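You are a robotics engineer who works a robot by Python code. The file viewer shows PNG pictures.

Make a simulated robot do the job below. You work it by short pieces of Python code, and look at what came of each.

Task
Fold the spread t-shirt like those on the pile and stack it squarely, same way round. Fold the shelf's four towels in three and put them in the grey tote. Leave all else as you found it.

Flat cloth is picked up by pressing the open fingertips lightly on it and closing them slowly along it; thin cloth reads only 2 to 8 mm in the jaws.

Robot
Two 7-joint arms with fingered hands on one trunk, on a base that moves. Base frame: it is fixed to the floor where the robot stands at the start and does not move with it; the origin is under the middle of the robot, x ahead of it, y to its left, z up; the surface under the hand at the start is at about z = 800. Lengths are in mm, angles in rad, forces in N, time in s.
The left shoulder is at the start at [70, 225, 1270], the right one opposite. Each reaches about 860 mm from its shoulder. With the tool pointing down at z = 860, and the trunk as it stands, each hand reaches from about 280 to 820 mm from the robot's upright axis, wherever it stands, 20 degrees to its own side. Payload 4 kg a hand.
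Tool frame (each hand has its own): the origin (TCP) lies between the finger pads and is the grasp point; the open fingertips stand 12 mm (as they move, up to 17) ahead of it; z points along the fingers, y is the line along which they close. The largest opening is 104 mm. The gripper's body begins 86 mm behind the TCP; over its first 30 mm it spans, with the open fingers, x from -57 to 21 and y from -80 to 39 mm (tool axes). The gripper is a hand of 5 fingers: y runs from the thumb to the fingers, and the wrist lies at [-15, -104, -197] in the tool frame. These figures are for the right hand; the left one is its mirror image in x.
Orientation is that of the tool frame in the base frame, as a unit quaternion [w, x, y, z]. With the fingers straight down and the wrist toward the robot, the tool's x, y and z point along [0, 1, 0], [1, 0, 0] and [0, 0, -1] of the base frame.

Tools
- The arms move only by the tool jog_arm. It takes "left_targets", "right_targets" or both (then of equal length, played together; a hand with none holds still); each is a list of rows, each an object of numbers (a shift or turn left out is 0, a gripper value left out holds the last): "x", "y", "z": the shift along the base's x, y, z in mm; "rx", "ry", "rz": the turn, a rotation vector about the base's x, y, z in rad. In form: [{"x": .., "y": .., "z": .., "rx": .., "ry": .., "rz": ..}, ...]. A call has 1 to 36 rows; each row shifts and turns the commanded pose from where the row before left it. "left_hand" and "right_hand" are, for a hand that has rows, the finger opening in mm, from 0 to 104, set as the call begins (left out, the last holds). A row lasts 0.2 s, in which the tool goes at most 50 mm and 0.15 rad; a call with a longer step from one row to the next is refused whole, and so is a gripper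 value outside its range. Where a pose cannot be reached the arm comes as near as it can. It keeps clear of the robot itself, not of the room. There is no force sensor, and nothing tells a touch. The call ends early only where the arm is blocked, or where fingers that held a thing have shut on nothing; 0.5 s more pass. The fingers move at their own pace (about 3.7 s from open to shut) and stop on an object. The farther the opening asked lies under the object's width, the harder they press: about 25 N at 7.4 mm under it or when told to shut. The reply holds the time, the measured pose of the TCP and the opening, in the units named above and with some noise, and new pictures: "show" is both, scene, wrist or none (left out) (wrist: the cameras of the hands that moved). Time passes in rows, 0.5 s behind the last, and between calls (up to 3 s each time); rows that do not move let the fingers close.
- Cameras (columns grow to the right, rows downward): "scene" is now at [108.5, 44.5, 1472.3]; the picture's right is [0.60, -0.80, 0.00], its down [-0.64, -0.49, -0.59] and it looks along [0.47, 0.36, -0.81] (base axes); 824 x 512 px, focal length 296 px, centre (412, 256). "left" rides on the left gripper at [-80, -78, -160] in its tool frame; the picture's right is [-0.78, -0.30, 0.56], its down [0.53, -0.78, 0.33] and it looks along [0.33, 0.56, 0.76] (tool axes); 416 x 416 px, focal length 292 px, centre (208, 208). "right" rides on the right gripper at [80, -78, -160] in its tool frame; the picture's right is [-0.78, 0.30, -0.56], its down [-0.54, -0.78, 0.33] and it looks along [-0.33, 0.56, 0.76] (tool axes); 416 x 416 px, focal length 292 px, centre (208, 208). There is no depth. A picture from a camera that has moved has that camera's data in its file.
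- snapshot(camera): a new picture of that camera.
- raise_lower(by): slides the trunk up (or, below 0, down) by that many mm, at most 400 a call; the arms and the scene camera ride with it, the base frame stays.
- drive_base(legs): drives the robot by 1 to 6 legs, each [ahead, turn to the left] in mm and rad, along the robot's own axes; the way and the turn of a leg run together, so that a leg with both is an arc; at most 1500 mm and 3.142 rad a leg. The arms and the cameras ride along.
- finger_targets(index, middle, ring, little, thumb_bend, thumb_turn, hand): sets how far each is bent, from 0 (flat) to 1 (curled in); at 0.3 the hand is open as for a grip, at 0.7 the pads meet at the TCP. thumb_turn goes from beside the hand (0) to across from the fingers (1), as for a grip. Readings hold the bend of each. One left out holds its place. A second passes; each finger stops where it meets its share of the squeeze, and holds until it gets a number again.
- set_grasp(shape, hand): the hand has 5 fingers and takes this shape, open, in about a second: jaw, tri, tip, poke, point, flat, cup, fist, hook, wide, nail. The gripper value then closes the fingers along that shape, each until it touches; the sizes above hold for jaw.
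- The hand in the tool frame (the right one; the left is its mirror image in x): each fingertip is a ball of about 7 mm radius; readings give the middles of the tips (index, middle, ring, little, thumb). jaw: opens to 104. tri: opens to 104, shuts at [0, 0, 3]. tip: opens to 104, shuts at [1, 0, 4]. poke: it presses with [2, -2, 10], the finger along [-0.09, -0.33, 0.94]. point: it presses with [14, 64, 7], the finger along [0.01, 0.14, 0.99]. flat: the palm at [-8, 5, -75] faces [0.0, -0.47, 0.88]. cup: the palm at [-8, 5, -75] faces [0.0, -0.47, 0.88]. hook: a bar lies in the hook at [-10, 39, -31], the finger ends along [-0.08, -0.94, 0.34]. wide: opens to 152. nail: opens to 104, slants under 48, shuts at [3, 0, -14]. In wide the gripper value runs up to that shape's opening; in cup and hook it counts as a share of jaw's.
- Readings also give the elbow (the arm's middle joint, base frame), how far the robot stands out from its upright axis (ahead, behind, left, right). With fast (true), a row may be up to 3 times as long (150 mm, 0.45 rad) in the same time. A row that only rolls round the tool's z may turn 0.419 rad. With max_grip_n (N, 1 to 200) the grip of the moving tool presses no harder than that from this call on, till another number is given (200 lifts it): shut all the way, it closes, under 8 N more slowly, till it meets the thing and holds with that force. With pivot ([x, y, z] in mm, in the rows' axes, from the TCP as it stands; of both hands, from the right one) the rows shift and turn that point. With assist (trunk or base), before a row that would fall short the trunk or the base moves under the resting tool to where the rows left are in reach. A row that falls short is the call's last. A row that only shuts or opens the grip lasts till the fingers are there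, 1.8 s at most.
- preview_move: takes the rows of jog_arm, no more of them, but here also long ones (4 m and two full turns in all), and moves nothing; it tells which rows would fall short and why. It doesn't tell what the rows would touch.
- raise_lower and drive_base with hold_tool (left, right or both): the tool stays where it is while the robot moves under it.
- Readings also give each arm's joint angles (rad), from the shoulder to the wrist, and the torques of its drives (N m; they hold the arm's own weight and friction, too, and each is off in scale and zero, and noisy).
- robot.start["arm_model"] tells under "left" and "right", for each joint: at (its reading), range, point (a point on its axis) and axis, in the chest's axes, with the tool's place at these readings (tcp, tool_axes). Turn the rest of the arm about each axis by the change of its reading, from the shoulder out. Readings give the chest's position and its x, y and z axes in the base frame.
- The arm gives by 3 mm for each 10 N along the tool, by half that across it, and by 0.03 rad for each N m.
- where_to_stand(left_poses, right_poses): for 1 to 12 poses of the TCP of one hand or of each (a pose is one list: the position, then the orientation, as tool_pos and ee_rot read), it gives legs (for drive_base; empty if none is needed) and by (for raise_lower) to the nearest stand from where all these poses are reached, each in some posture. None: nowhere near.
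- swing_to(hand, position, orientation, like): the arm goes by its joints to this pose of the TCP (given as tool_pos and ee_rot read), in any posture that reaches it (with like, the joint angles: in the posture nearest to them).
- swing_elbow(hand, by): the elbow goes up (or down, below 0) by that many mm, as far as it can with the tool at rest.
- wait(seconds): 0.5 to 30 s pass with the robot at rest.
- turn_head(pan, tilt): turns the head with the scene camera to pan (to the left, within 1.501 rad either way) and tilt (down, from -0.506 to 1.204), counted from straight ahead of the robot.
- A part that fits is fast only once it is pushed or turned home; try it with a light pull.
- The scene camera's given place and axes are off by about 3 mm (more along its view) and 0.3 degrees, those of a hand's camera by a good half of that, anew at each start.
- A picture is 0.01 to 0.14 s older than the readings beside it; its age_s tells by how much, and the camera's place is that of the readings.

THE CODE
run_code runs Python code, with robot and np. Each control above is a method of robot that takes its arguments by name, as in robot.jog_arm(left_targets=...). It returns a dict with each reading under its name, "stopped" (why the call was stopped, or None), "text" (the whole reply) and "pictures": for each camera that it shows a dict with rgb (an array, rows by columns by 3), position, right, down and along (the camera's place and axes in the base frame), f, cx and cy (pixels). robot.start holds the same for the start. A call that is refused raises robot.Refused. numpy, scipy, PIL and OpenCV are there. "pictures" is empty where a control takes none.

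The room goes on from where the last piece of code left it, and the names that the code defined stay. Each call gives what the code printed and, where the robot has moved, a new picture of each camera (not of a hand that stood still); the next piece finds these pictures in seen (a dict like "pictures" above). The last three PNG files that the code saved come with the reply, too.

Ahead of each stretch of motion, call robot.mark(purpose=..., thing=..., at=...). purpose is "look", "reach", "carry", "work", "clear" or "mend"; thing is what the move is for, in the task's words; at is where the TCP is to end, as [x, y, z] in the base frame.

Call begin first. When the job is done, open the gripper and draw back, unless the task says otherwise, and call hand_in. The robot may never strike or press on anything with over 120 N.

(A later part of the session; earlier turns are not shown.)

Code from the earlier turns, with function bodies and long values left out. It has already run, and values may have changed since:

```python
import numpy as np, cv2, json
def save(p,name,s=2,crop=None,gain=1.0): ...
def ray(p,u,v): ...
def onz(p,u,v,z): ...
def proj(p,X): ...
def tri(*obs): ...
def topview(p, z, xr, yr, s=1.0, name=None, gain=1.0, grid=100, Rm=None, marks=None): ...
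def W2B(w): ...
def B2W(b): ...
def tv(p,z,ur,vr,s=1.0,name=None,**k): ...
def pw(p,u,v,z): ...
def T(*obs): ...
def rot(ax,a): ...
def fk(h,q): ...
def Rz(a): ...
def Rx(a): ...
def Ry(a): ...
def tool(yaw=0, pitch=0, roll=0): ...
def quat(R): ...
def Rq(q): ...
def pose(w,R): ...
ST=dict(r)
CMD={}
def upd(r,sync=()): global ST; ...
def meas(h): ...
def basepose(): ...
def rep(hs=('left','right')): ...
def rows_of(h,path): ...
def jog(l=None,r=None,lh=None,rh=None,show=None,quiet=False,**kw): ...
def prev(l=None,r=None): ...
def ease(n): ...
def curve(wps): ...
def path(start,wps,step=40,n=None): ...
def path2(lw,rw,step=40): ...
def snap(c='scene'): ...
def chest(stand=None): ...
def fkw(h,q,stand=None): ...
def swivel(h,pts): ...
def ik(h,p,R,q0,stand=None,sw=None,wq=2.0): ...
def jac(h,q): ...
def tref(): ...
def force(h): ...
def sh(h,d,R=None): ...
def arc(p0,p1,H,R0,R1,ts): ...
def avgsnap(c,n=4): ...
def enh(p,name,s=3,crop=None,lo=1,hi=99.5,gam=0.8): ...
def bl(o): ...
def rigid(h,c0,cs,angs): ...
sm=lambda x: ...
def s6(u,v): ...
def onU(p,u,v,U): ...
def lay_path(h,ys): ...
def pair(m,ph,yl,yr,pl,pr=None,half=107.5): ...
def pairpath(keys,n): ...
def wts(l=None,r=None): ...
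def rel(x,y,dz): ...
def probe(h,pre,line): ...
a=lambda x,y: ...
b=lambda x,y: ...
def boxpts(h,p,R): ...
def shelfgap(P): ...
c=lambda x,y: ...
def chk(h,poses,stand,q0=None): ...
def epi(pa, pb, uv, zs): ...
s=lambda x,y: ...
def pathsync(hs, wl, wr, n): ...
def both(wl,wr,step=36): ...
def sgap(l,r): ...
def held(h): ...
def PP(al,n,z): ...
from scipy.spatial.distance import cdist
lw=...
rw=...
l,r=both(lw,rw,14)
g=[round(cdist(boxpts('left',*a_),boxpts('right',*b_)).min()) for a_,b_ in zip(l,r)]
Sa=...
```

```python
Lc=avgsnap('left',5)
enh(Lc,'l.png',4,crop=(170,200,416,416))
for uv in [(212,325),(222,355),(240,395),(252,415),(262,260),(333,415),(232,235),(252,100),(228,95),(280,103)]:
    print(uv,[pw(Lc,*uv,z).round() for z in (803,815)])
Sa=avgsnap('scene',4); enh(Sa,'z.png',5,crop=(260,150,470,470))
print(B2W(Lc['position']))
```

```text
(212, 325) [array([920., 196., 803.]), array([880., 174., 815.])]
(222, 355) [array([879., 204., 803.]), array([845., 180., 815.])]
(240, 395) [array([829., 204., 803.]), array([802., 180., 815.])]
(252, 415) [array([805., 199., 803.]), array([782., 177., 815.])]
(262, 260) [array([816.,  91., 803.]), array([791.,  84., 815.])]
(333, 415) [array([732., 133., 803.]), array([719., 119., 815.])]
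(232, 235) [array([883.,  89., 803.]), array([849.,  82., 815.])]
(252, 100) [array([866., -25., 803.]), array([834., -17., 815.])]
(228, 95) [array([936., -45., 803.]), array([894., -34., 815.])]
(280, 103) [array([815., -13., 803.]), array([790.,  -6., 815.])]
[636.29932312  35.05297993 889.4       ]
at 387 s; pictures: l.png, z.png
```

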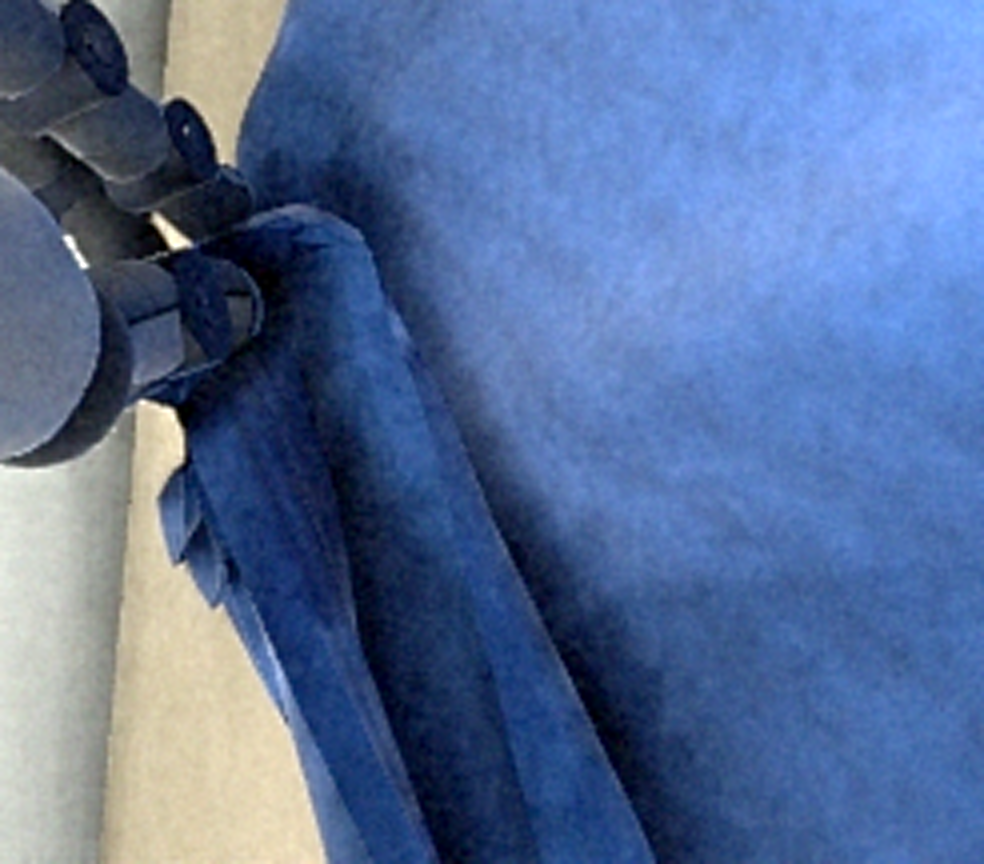

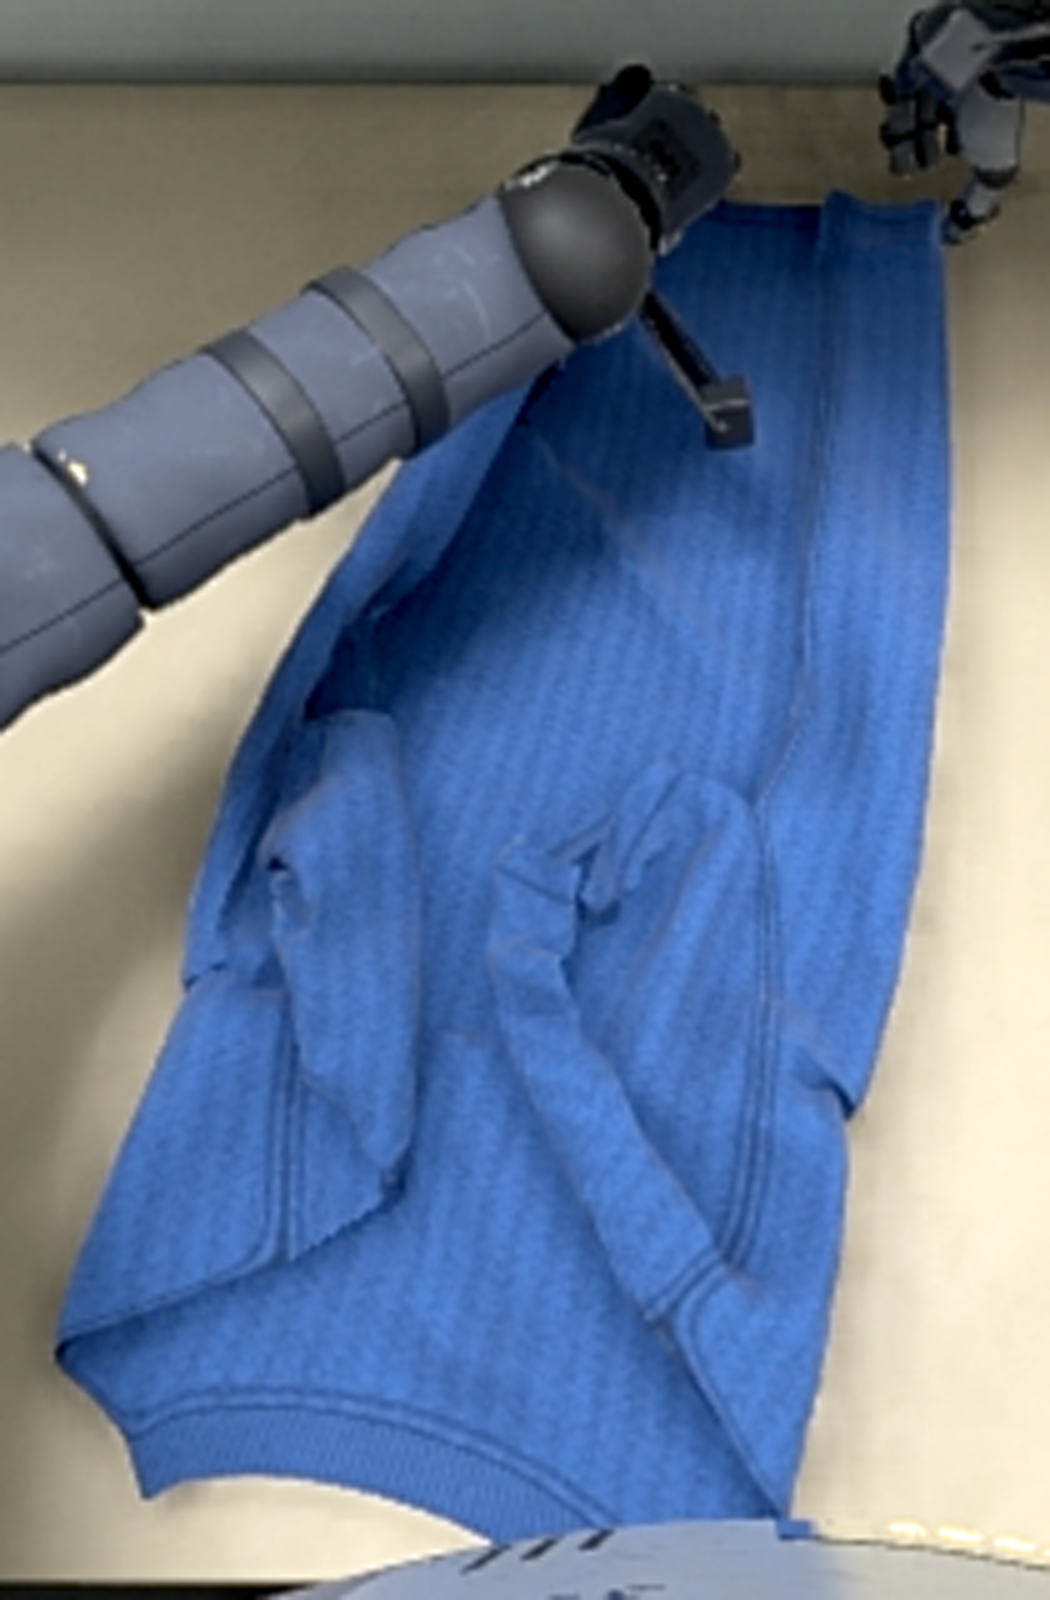

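```python
robot.mark(purpose='clear',thing='t-shirt left flap',at=list(W2B([760,170,890])))
l=path('left',[(np.array([820,92,824.]),tool(-0.6,0.25,-0.7))],n=2)
o=jog(l,None,quiet=True)
lw=[(np.array([821,86,823.]),tool(-0.6,0.25,-0.7)),(np.array([822,70,826.]),tool(-0.6,0.25,-0.68)),(np.array([818,66,850.]),tool(-0.6,0.25,-0.55))]
l1=path('left',lw,n=9)
l2=path(l1[-1],[(np.array([790,120,885.]),tool(-0.55,0.15,-0.2)),(np.array([735,215,900.]),tool(-0.5,0.05,0.0))],step=35)
rr=path('right',[(np.array([700,-75,900.]),tool(0.5,0.05,0))],n=9)
l=l1+l2; r=rr+[rr[-1]]*len(l2)
g=[round(cdist(boxpts('left',*a_),boxpts('right',*b_)).min()) for a_,b_ in zip(l,r)]; print(g,sgap(l,r)); o=prev(l,r)
```

```text
[58, 54, 52, 51, 44, 40, 41, 44, 47, 52, 70, 95, 121, 144, 172, 198, 210] [48, 46, 43, 41, 38, 36, 34, 32, 31, 31, 31, 31, 31, 31, 31, 31, 31]
every row is in reach
left fingertips at the last pose, as now bent (base frame): [[597.0, 476.0, 896.0], [598.0, 493.0, 897.0], [595.0, 511.0, 900.0], [598.0, 526.0, 913.0], [582.0, 484.0, 896.0]]
right fingertips at the last pose, as now bent (base frame): [[684.0, 225.0, 898.0], [697.0, 214.0, 898.0], [710.0, 205.0, 903.0], [723.0, 196.0, 915.0], [658.0, 183.0, 897.0]]
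at 388 s; pictures: scene, left
```

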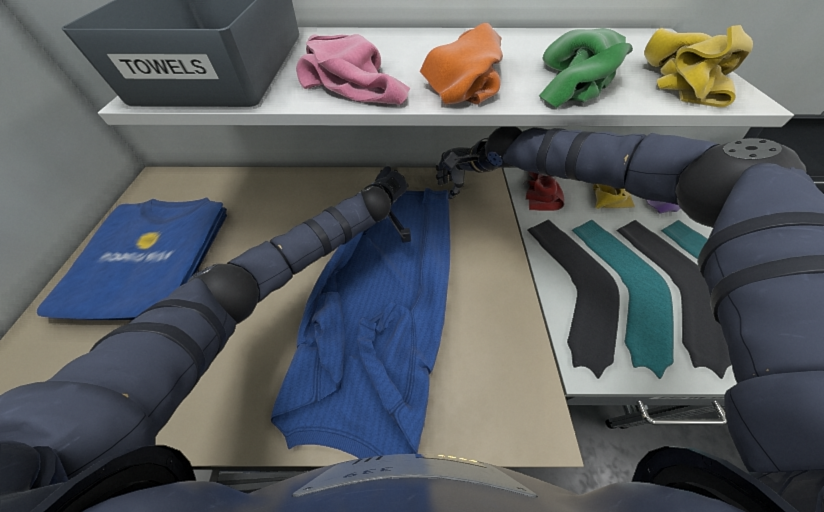

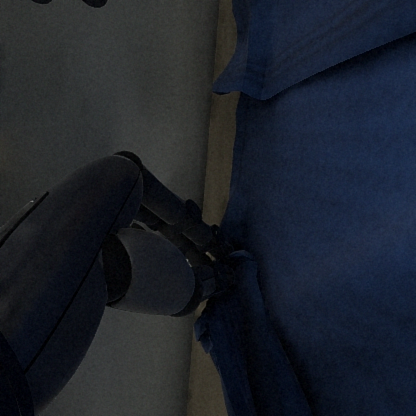

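```python
rr=path('right',[(np.array([690,-70,888.]),tool(0.5,0.05,0))],n=9)
r=rr+[rr[-1]]*len(l2)
o=jog(l,r,lh=34)
Sa=avgsnap('scene',3); tv(Sa,805,(200,900),(-120,300),1.6,'tv.png',grid=50,gain=1.6)
enh(avgsnap('left',3),'l.png',2); enh(snap('right'),'r.png',2)
```

```text
t 395.4 stop None base [75.42 13.89  0.  ] chest z 1195.3
  left [733.6 215.2 901. ] err [-1.4  0.2  1. ] [-0.    -0.003  0.003] w 35.0 elb [ 370.  430. 1045.] q [ 0.93  0.65 -0.86  1.44  0.99 -1.06  0.06] tq [16.1  3.   6.2  3.4 -0.   0.7 -0. ]
  right [689.2 -70.3 888.7] err [-0.8 -0.3  0.7] [-0.001  0.001 -0.001] w 32.5 elb [ 432. -375. 1197.] q [ 1.61  0.58 -1.98  1.62  1.01 -0.64  0.9 ] tq [13.3 -0.2  8.  -0.  -0.4  0.5 -0.1]
at 395 s; pictures: scene, right, left, tv.png, l.png, r.png
```

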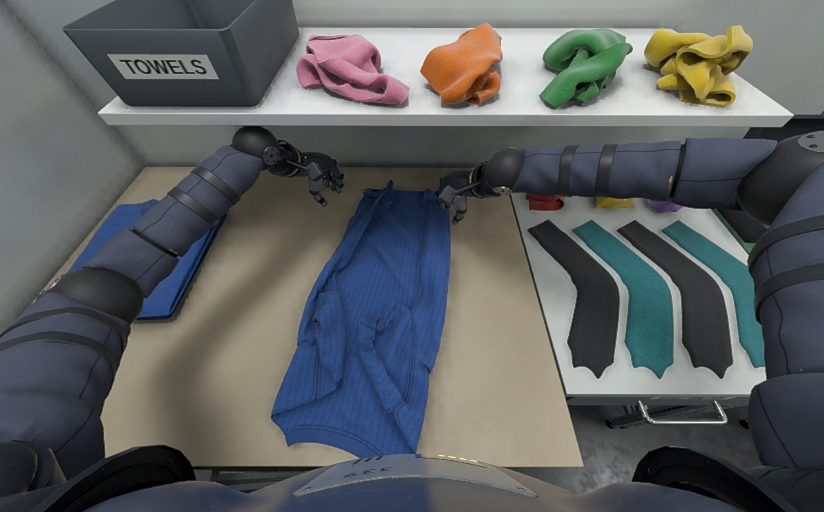

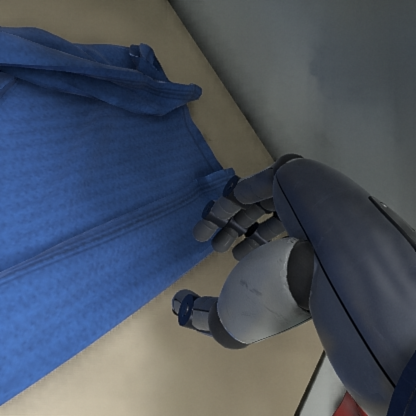

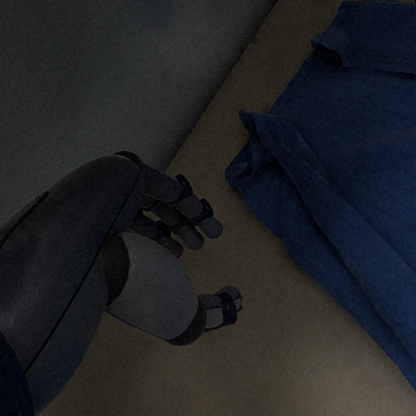

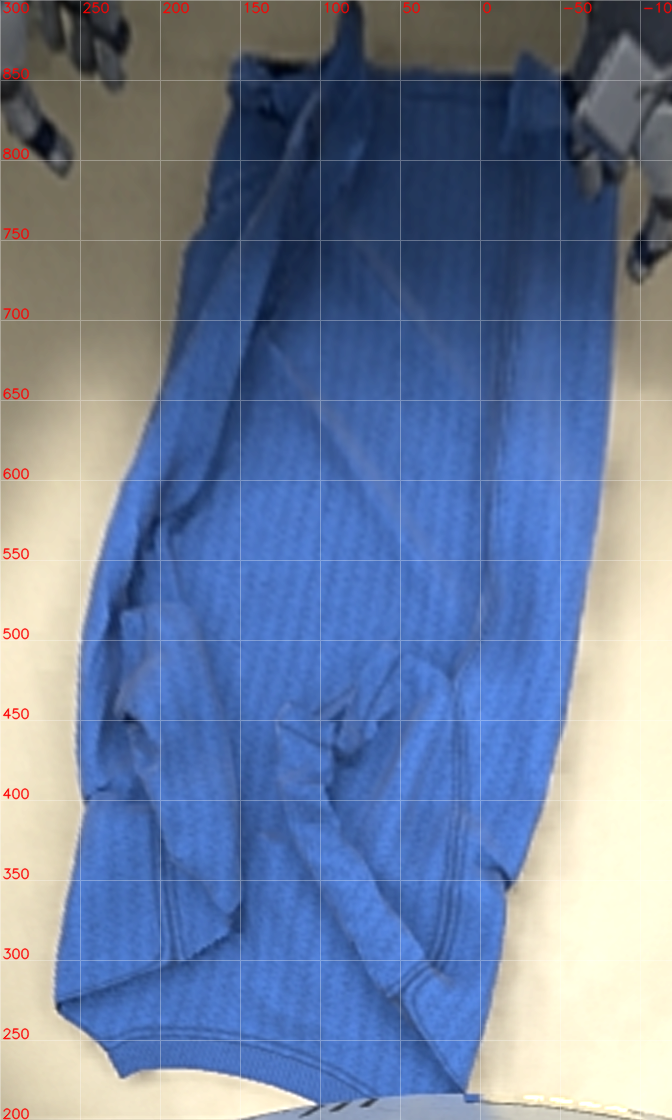

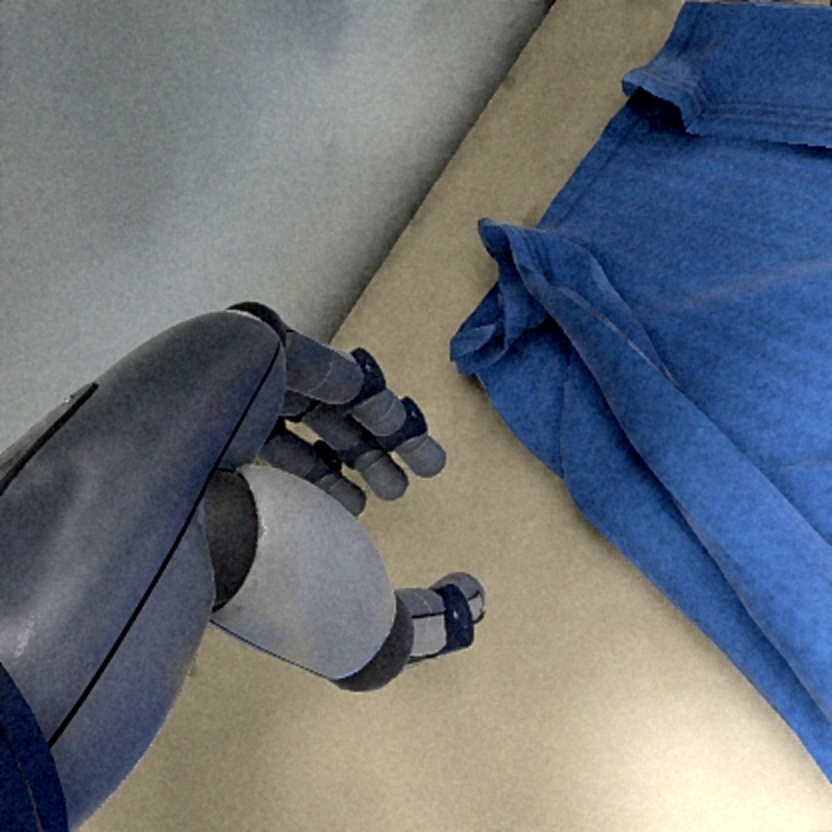

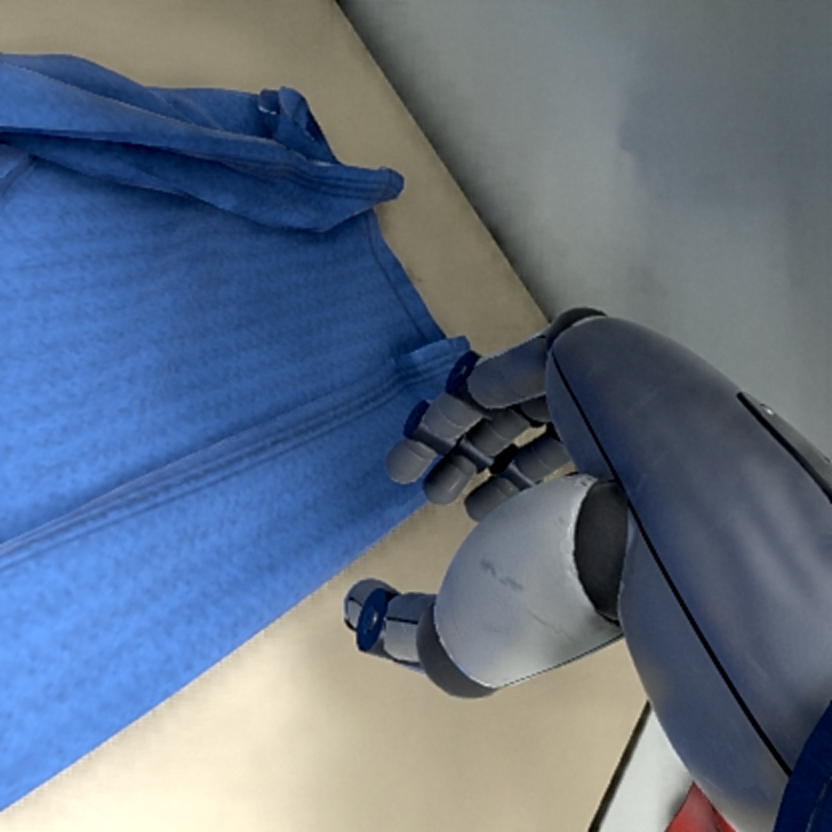

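```python
Lc=avgsnap('left',5); Rc=avgsnap('right',4); Sa=avgsnap('scene',4)
enh(Lc,'l.png',4,crop=(200,70,416,416)); enh(Rc,'r.png',4,crop=(0,0,250,160)); enh(Sa,'z.png',8,crop=(290,170,410,330))
print(T((Lc,240,110),(Rc,201,92)))
print(T((Lc,226,178),(Rc,145,44)))
```

```text
(array([867.9,  77.7, 834.5]), [1.2, 1.2])
(array([834.6, 152.2, 828.9]), [0.2, 0.2])
at 395 s; pictures: l.png, r.png, z.png
```

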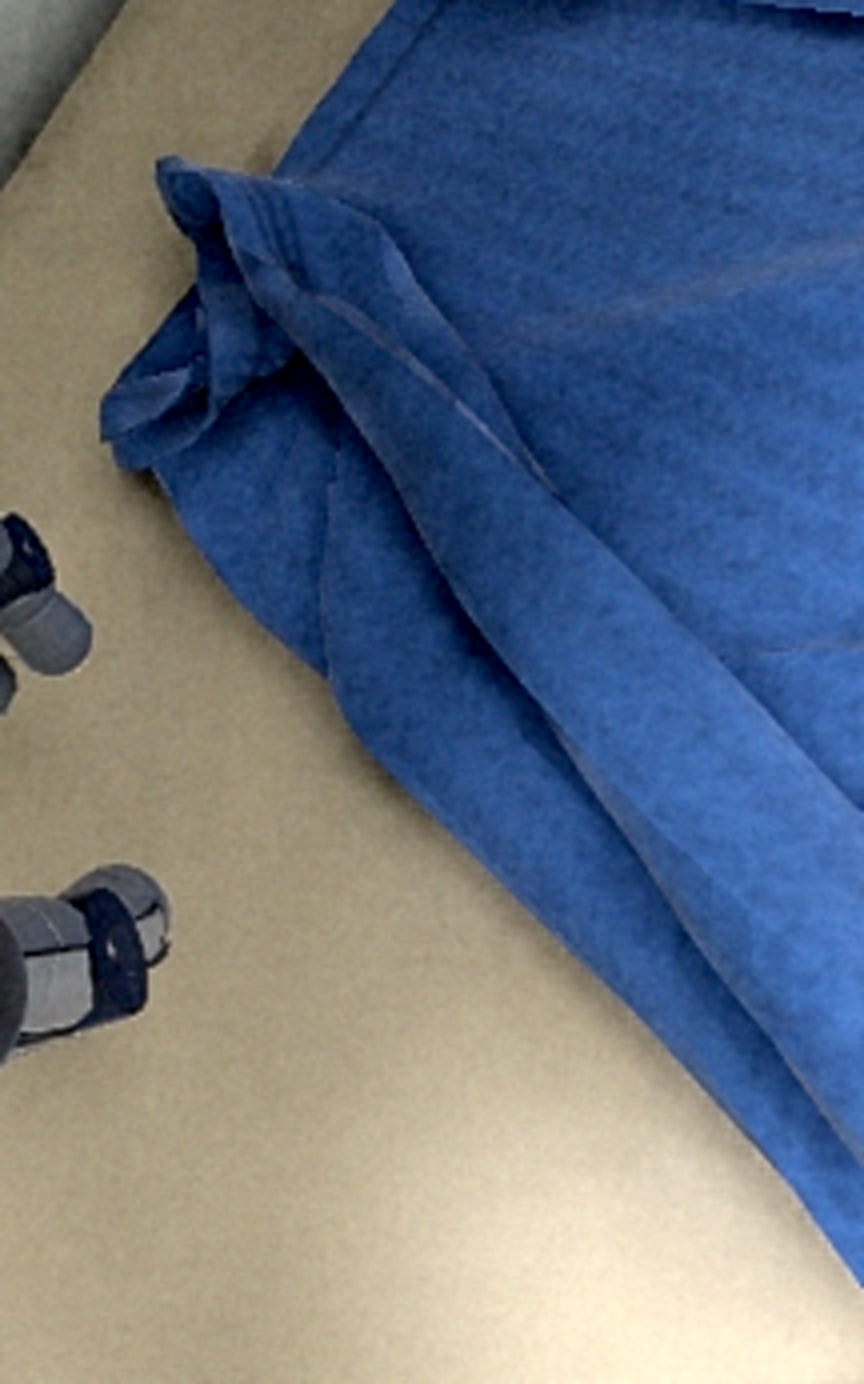

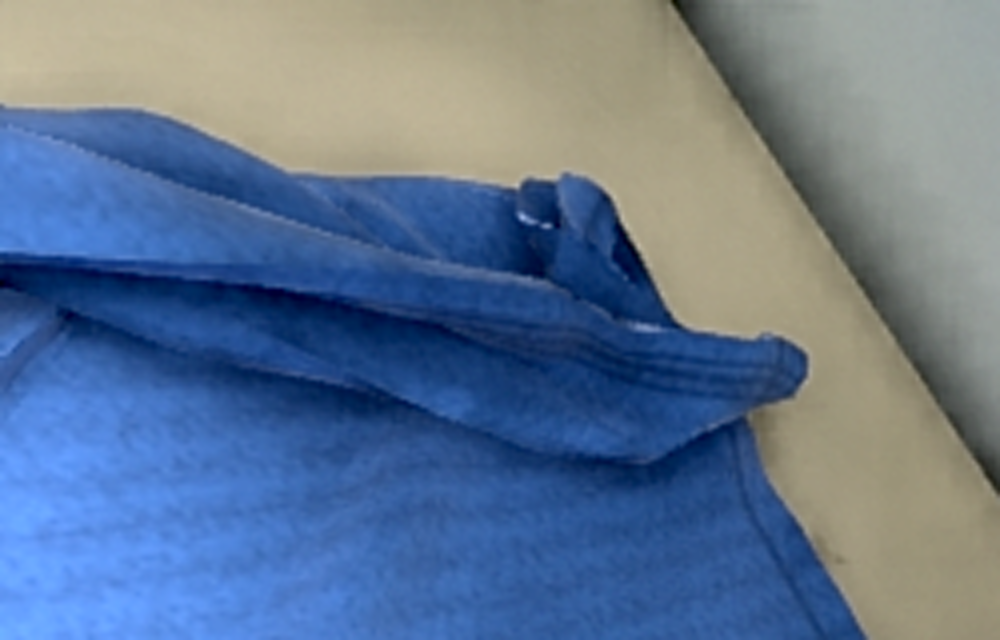

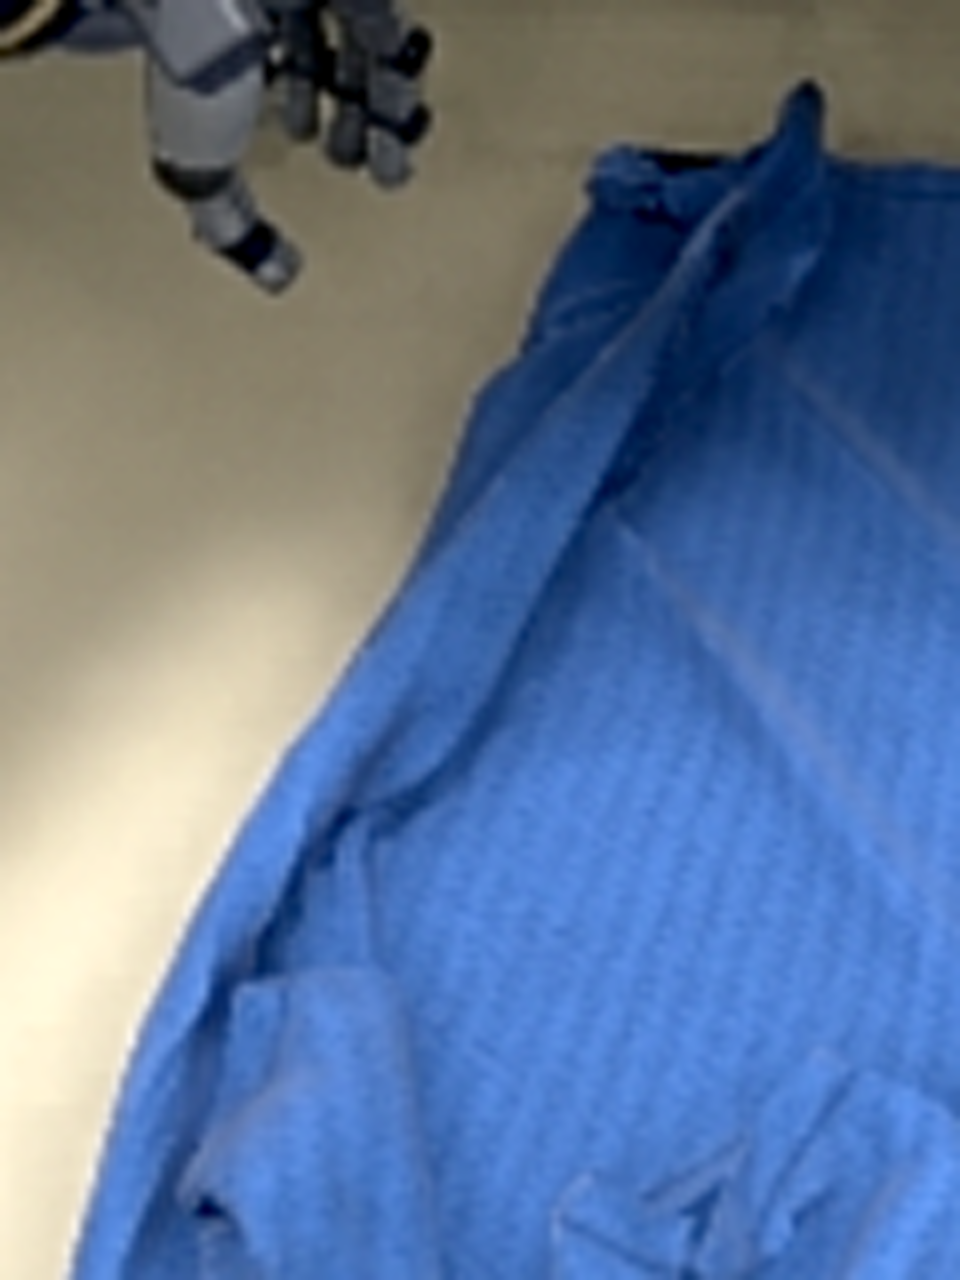

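```python
Rg=tool(-1.45,0.05,-0.55)
lw=[(np.array([800,140,892.]),tool(-1.0,0.05,-0.3)),(np.array([842,86,862.]),Rg)]
l=path('left',lw,32); print(len(l)); o=prev(l,None)
print([round(shelfgap(boxpts('left',*x))) for x in l],[round(cdist(boxpts('left',*a_),boxpts('right',*CMD['right'])).min()) for a_ in l])
st=basepose()
test=[(np.array([852,84,829.]),Rg),(np.array([848,130,880.]),Rg),(np.array([846,235,905.]),Rg),(np.array([846,197,915.]),Rg),(np.array([848,140,898.]),Rg),(np.array([850,88,825.]),Rg)]
for p_,R_ in test:
    w=p_+R_@np.array([15,-104,-197]); print(w.round(),round(np.linalg.norm(w-np.array([145,239,1195]))),round(shelfgap(boxpts('left',p_,R_))))
```

```text
12
every row is in reach
left fingertips at the last pose, as now bent (base frame): [[750.0, 383.0, 857.0], [762.0, 390.0, 866.0], [773.0, 396.0, 879.0], [779.0, 398.0, 896.0], [731.0, 429.0, 859.0]]
[31, 29, 29, 29, 29, 30, 34, 40, 48, 57, 65, 68] [202, 189, 174, 161, 149, 137, 126, 116, 108, 102, 98, 97]
[ 752.  186. 1000.] 639 101
[ 748.  232. 1051.] 620 50
[ 746.  337. 1076.] 620 25
[ 746.  299. 1086.] 613 15
[ 748.  242. 1069.] 616 32
[750. 190. 996.] 638 105
at 395 s; pictures: scene
```

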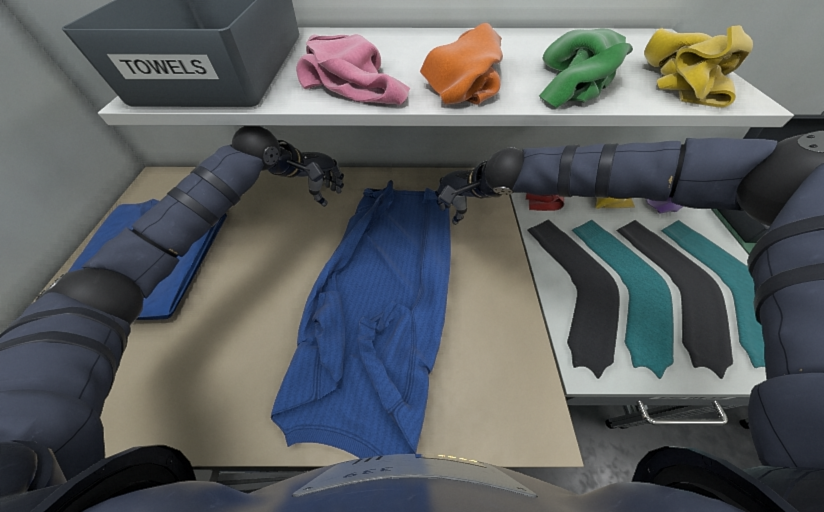

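```python
Rg=tool(-1.45,0.05,-0.68)
lw=[(np.array([795,140,890.]),tool(-1.0,0.05,-0.35)),(np.array([838,86,858.]),Rg)]
l=path('left',lw,34); o=prev(l,None)
print([round(shelfgap(boxpts('left',*x))) for x in l],[round(cdist(boxpts('left',*a_),boxpts('right',*CMD['right'])).min()) for a_ in l])
if 'every row' in o['text']:
    robot.mark(purpose='reach',thing='t-shirt left hem corner',at=list(W2B([850,84,829])))
    o=jog(l,None)
    Lc2=avgsnap('left',5); Rc=avgsnap('right',3)
    enh(Lc2,'l.png',2); enh(Rc,'r.png',4,crop=(0,0,250,160))
```

```text
every row is in reach
left fingertips at the last pose, as now bent (base frame): [[747.0, 382.0, 853.0], [758.0, 389.0, 864.0], [768.0, 393.0, 877.0], [771.0, 394.0, 896.0], [727.0, 427.0, 855.0]]
[30, 29, 29, 29, 31, 33, 38, 46, 56, 67, 76, 81] [201, 188, 172, 157, 144, 129, 118, 107, 99, 94, 92, 92]
t 398.2 stop None base [75.42 13.89  0.  ] chest z 1195.3
  left [836.8  85.9 858.6] err [-1.2 -0.1  0.6] [-0.005  0.001 -0.002] w 35.0 elb [ 429.  307. 1041.] q [ 1.04  0.25 -0.96  0.85  1.36 -0.69 -1.49] tq [18.   0.7  4.6  4.8  0.3  0.8  0.1]
at 398 s; pictures: scene, left, l.png, r.png
```

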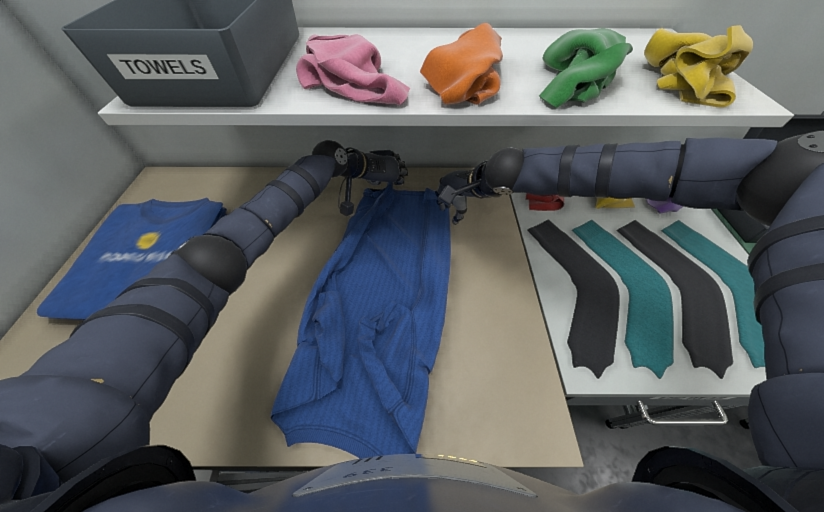

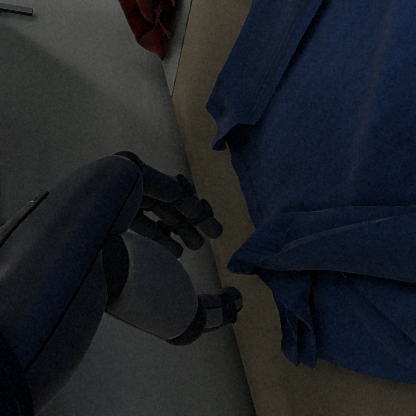

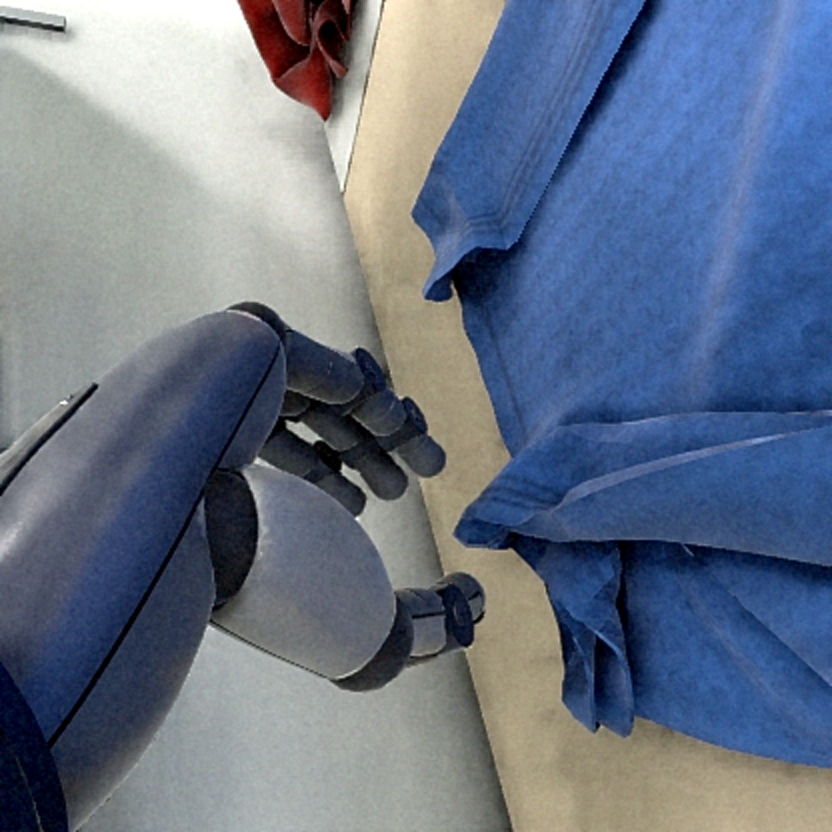

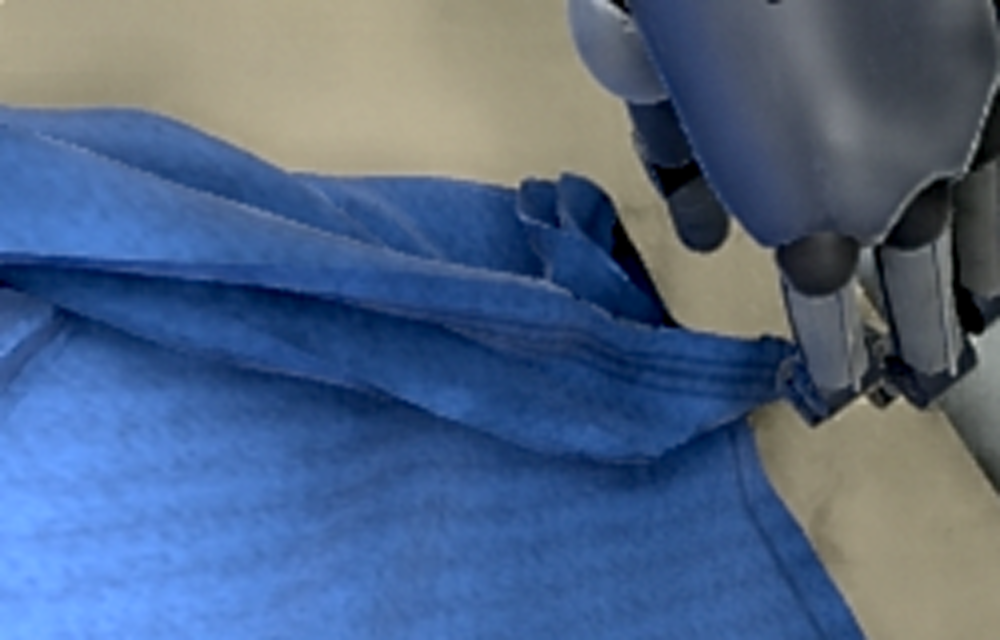

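```python
print(T((Lc,240,110),(Lc2,228,267),(Rc,201,92)))
l=path('left',[(np.array([850,83,829.]),Rg)],14); o=prev(l,None)
if 'every row' in o['text']:
    o=jog(l,None,quiet=True)
    o=jog([l[-1]]*2,None,lh=0)
    print(held('left'),ST['left_fingertips'])
    Lc2=avgsnap('left',5); Rc=avgsnap('right',3)
    enh(Lc2,'l.png',2); enh(Rc,'r.png',4,crop=(0,0,250,160))
```

```text
(array([868.3,  78.1, 834.4]), [1.2, 0.7, 1.4])
every row is in reach
left fingertips at the last pose, as now bent (base frame): [[759.0, 384.0, 824.0], [770.0, 391.0, 835.0], [780.0, 395.0, 848.0], [783.0, 396.0, 867.0], [739.0, 429.0, 826.0]]
t 401.9 stop None base [75.42 13.89  0.  ] chest z 1195.3
  left [848.6  83.4 829.6] err [-1.4  0.4  0.6] [-0.008  0.002 -0.001] w 0.0 elb [ 434.  276. 1040.] q [ 1.04  0.15 -0.91  0.64  1.44 -0.66 -1.69] tq [18.6 -0.4  3.4  4.8  0.5  0.6  0. ]
True [[-7.8, 3.4, 4.0], [8.5, 0.7, 6.1], [27.9, -0.2, 1.4], [42.6, 1.9, -11.8], [-2.5, -8.7, 3.0]]
at 402 s; pictures: scene, left, l.png, r.png
```

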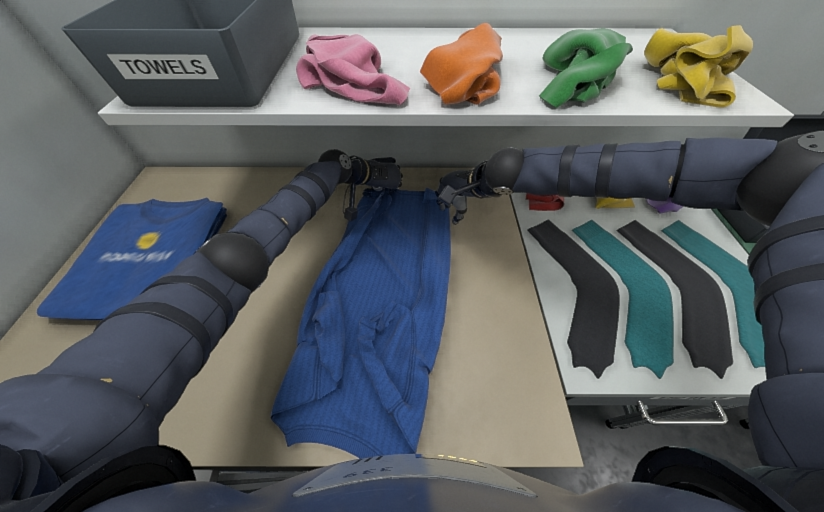

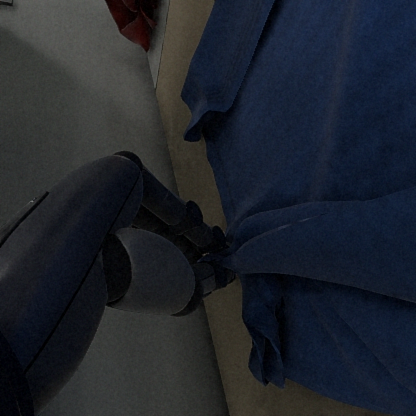

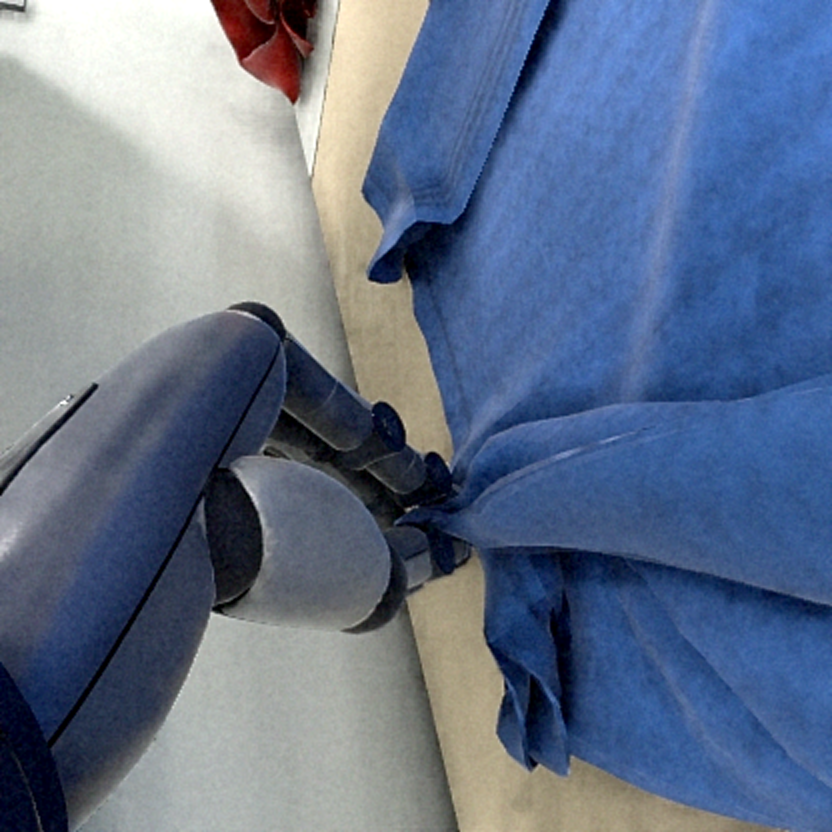

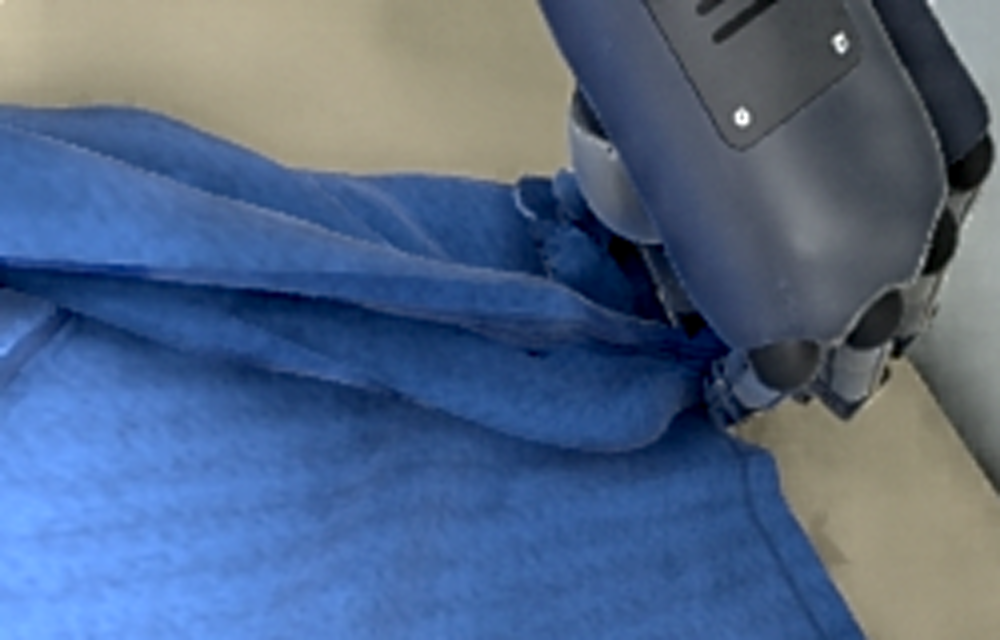

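```python
robot.mark(purpose='mend',thing='t-shirt left flap',at=list(W2B([846,285,872])))
lw=[(np.array([846,110,875.]),Rg),(np.array([844,190,905.]),Rg),(np.array([848,285,872.]),tool(-1.3,0.05,-0.68))]
l=path('left',lw,30); o=prev(l,None)
g=[round(shelfgap(boxpts('left',*x))) for x in l]; print(g)
if 'every row' in o['text'] and min(g)>15:
    o=jog(l,None)
    print(held('left'))
    Sa=avgsnap('scene',3); tv(Sa,805,(200,900),(-120,350),1.6,'tv.png',grid=50,gain=1.6)
    enh(avgsnap('left',4),'l.png',2); enh(avgsnap('right',2),'r.png',4,crop=(0,0,250,160))
```

```text
every row is in reach
left fingertips at the last pose, as now bent (base frame): [[669.0, 587.0, 864.0], [679.0, 599.0, 877.0], [687.0, 606.0, 890.0], [690.0, 607.0, 909.0], [666.0, 598.0, 869.0]]
[100, 78, 60, 45, 36, 34, 38, 48, 60, 67]
t 404.8 stop None base [75.42 13.89  0.  ] chest z 1194.9
  left [847.1 285.5 872.1] err [-0.9  0.5  0.1] [-0.001 -0.001 -0.004] w 0.0 elb [ 403.  389. 1051.] q [ 1.02  0.51 -0.81  0.81  1.53 -0.79 -1.7 ] tq [18.4  3.1  4.4  4.5  0.5  0.7  0.1]
True
at 405 s; pictures: scene, left, tv.png, l.png, r.png
```

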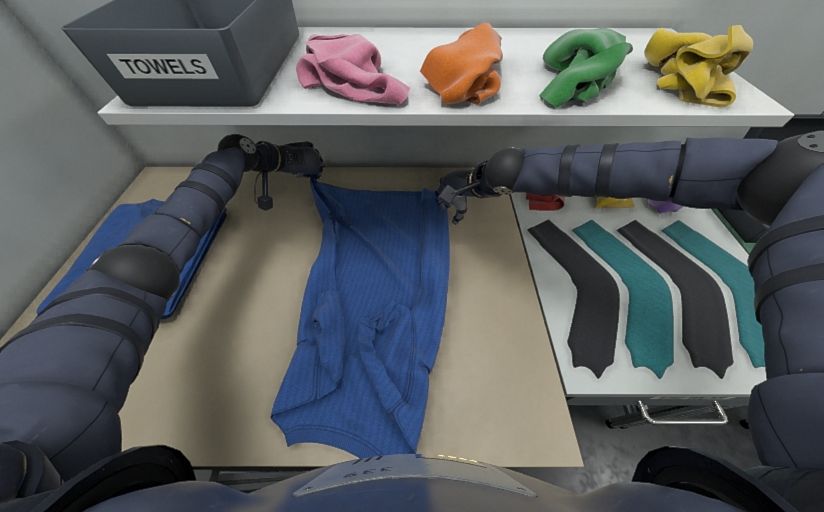

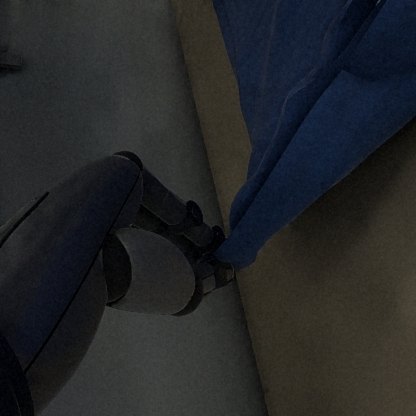

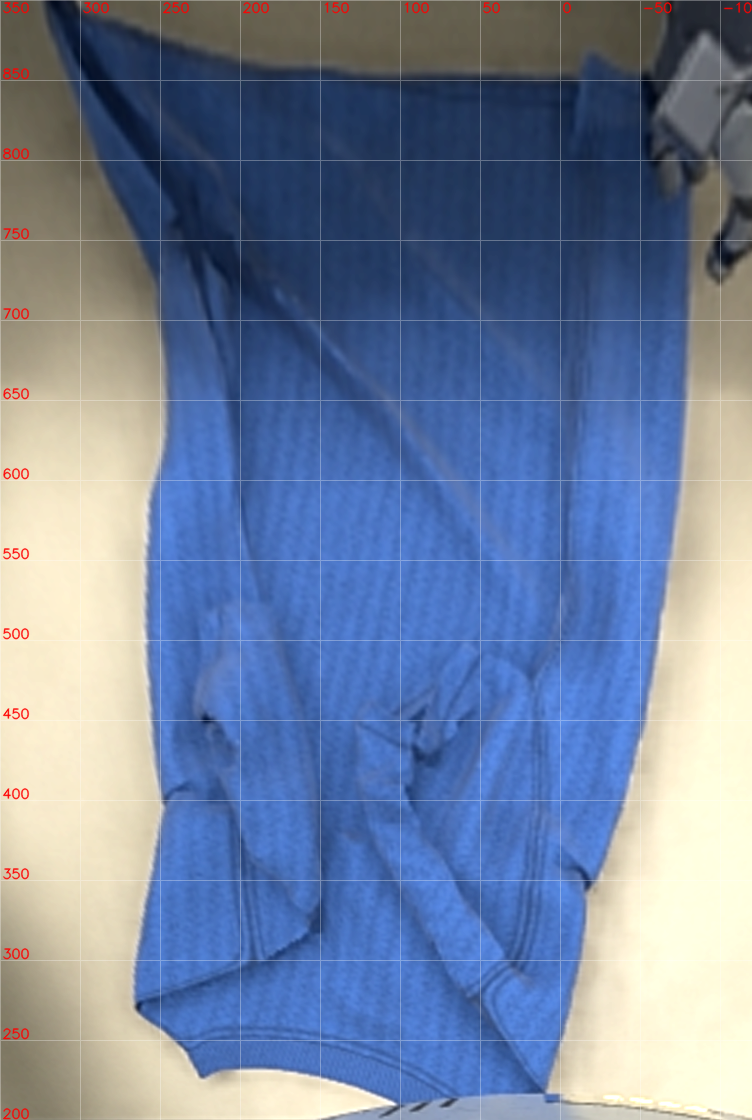

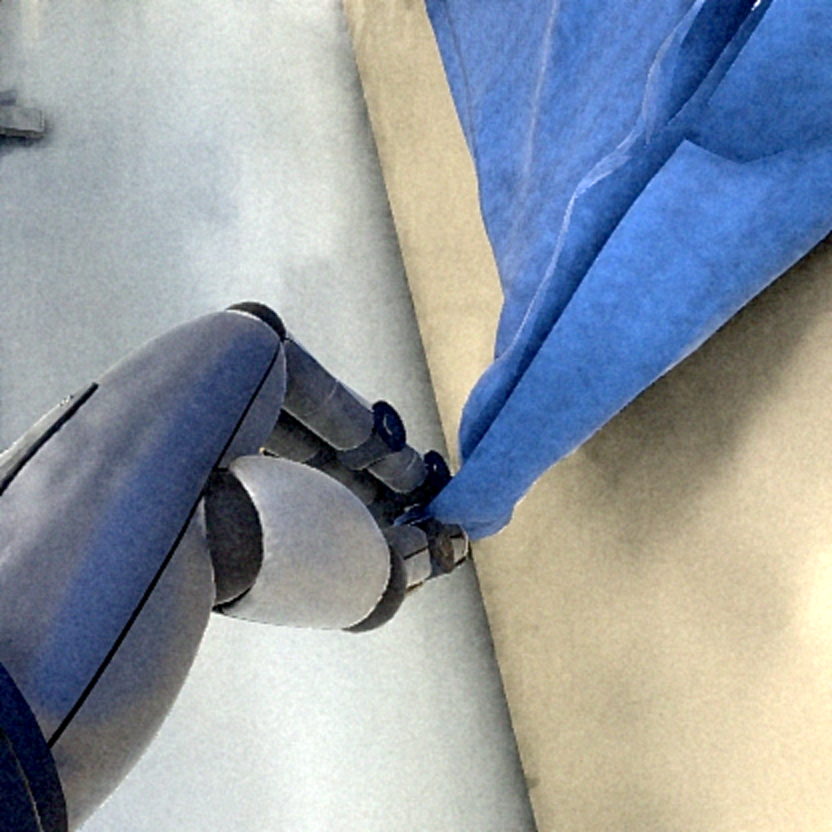

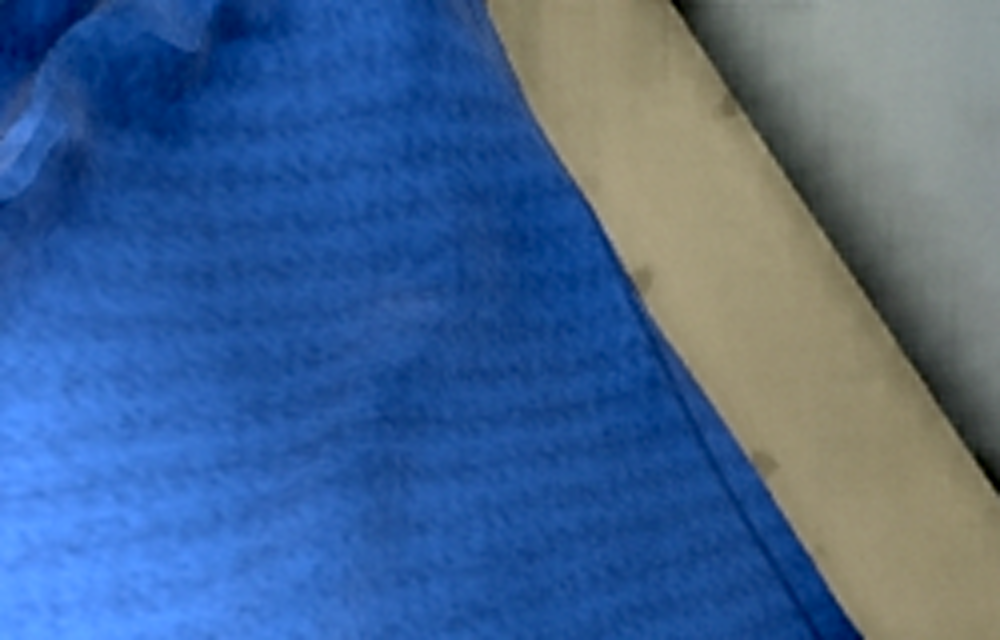

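```python
robot.mark(purpose='work',thing='t-shirt left flap',at=list(W2B([868,92,828])))
R2=tool(-1.45,0.05,-0.75)
lw=[(np.array([872,268,880.]),tool(-1.3,0.05,-0.72)),(np.array([874,212,910.]),tool(-1.35,0.05,-0.75)),(np.array([872,148,899.]),R2),(np.array([870,104,862.]),R2),(np.array([868,90,828.]),R2)]
l=path('left',lw,24); o=prev(l,None)
g=[round(shelfgap(boxpts('left',*x))) for x in l]; print(g)
if 'every row' in o['text'] and min(g)>15:
    o=jog(l,None)
    print(held('left'))
    Sa=avgsnap('scene',3); tv(Sa,805,(200,900),(-120,350),1.6,'tv.png',grid=50,gain=1.6)
    enh(avgsnap('left',4),'l.png',2); enh(avgsnap('right',2),'r.png',4,crop=(0,0,250,160))
```

```text
every row is in reach
left fingertips at the last pose, as now bent (base frame): [[763.0, 415.0, 820.0], [773.0, 426.0, 834.0], [782.0, 431.0, 847.0], [784.0, 430.0, 867.0], [761.0, 427.0, 825.0]]
[66, 63, 54, 41, 34, 36, 40, 46, 57, 74, 93, 109, 117]
t 408.2 stop None base [75.42 13.89  0.  ] chest z 1195.4
  left [866.9  90.9 827.8] err [-1.1  0.9 -0.2] [-0.003 -0.     0.003] w 0.0 elb [ 438.  259. 1044.] q [ 1.05  0.1  -0.84  0.51  1.5  -0.62 -1.89] tq [19.  -0.5  2.9  5.5  0.5  0.6  0. ]
True
at 408 s; pictures: scene, left, tv.png, l.png, r.png
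```

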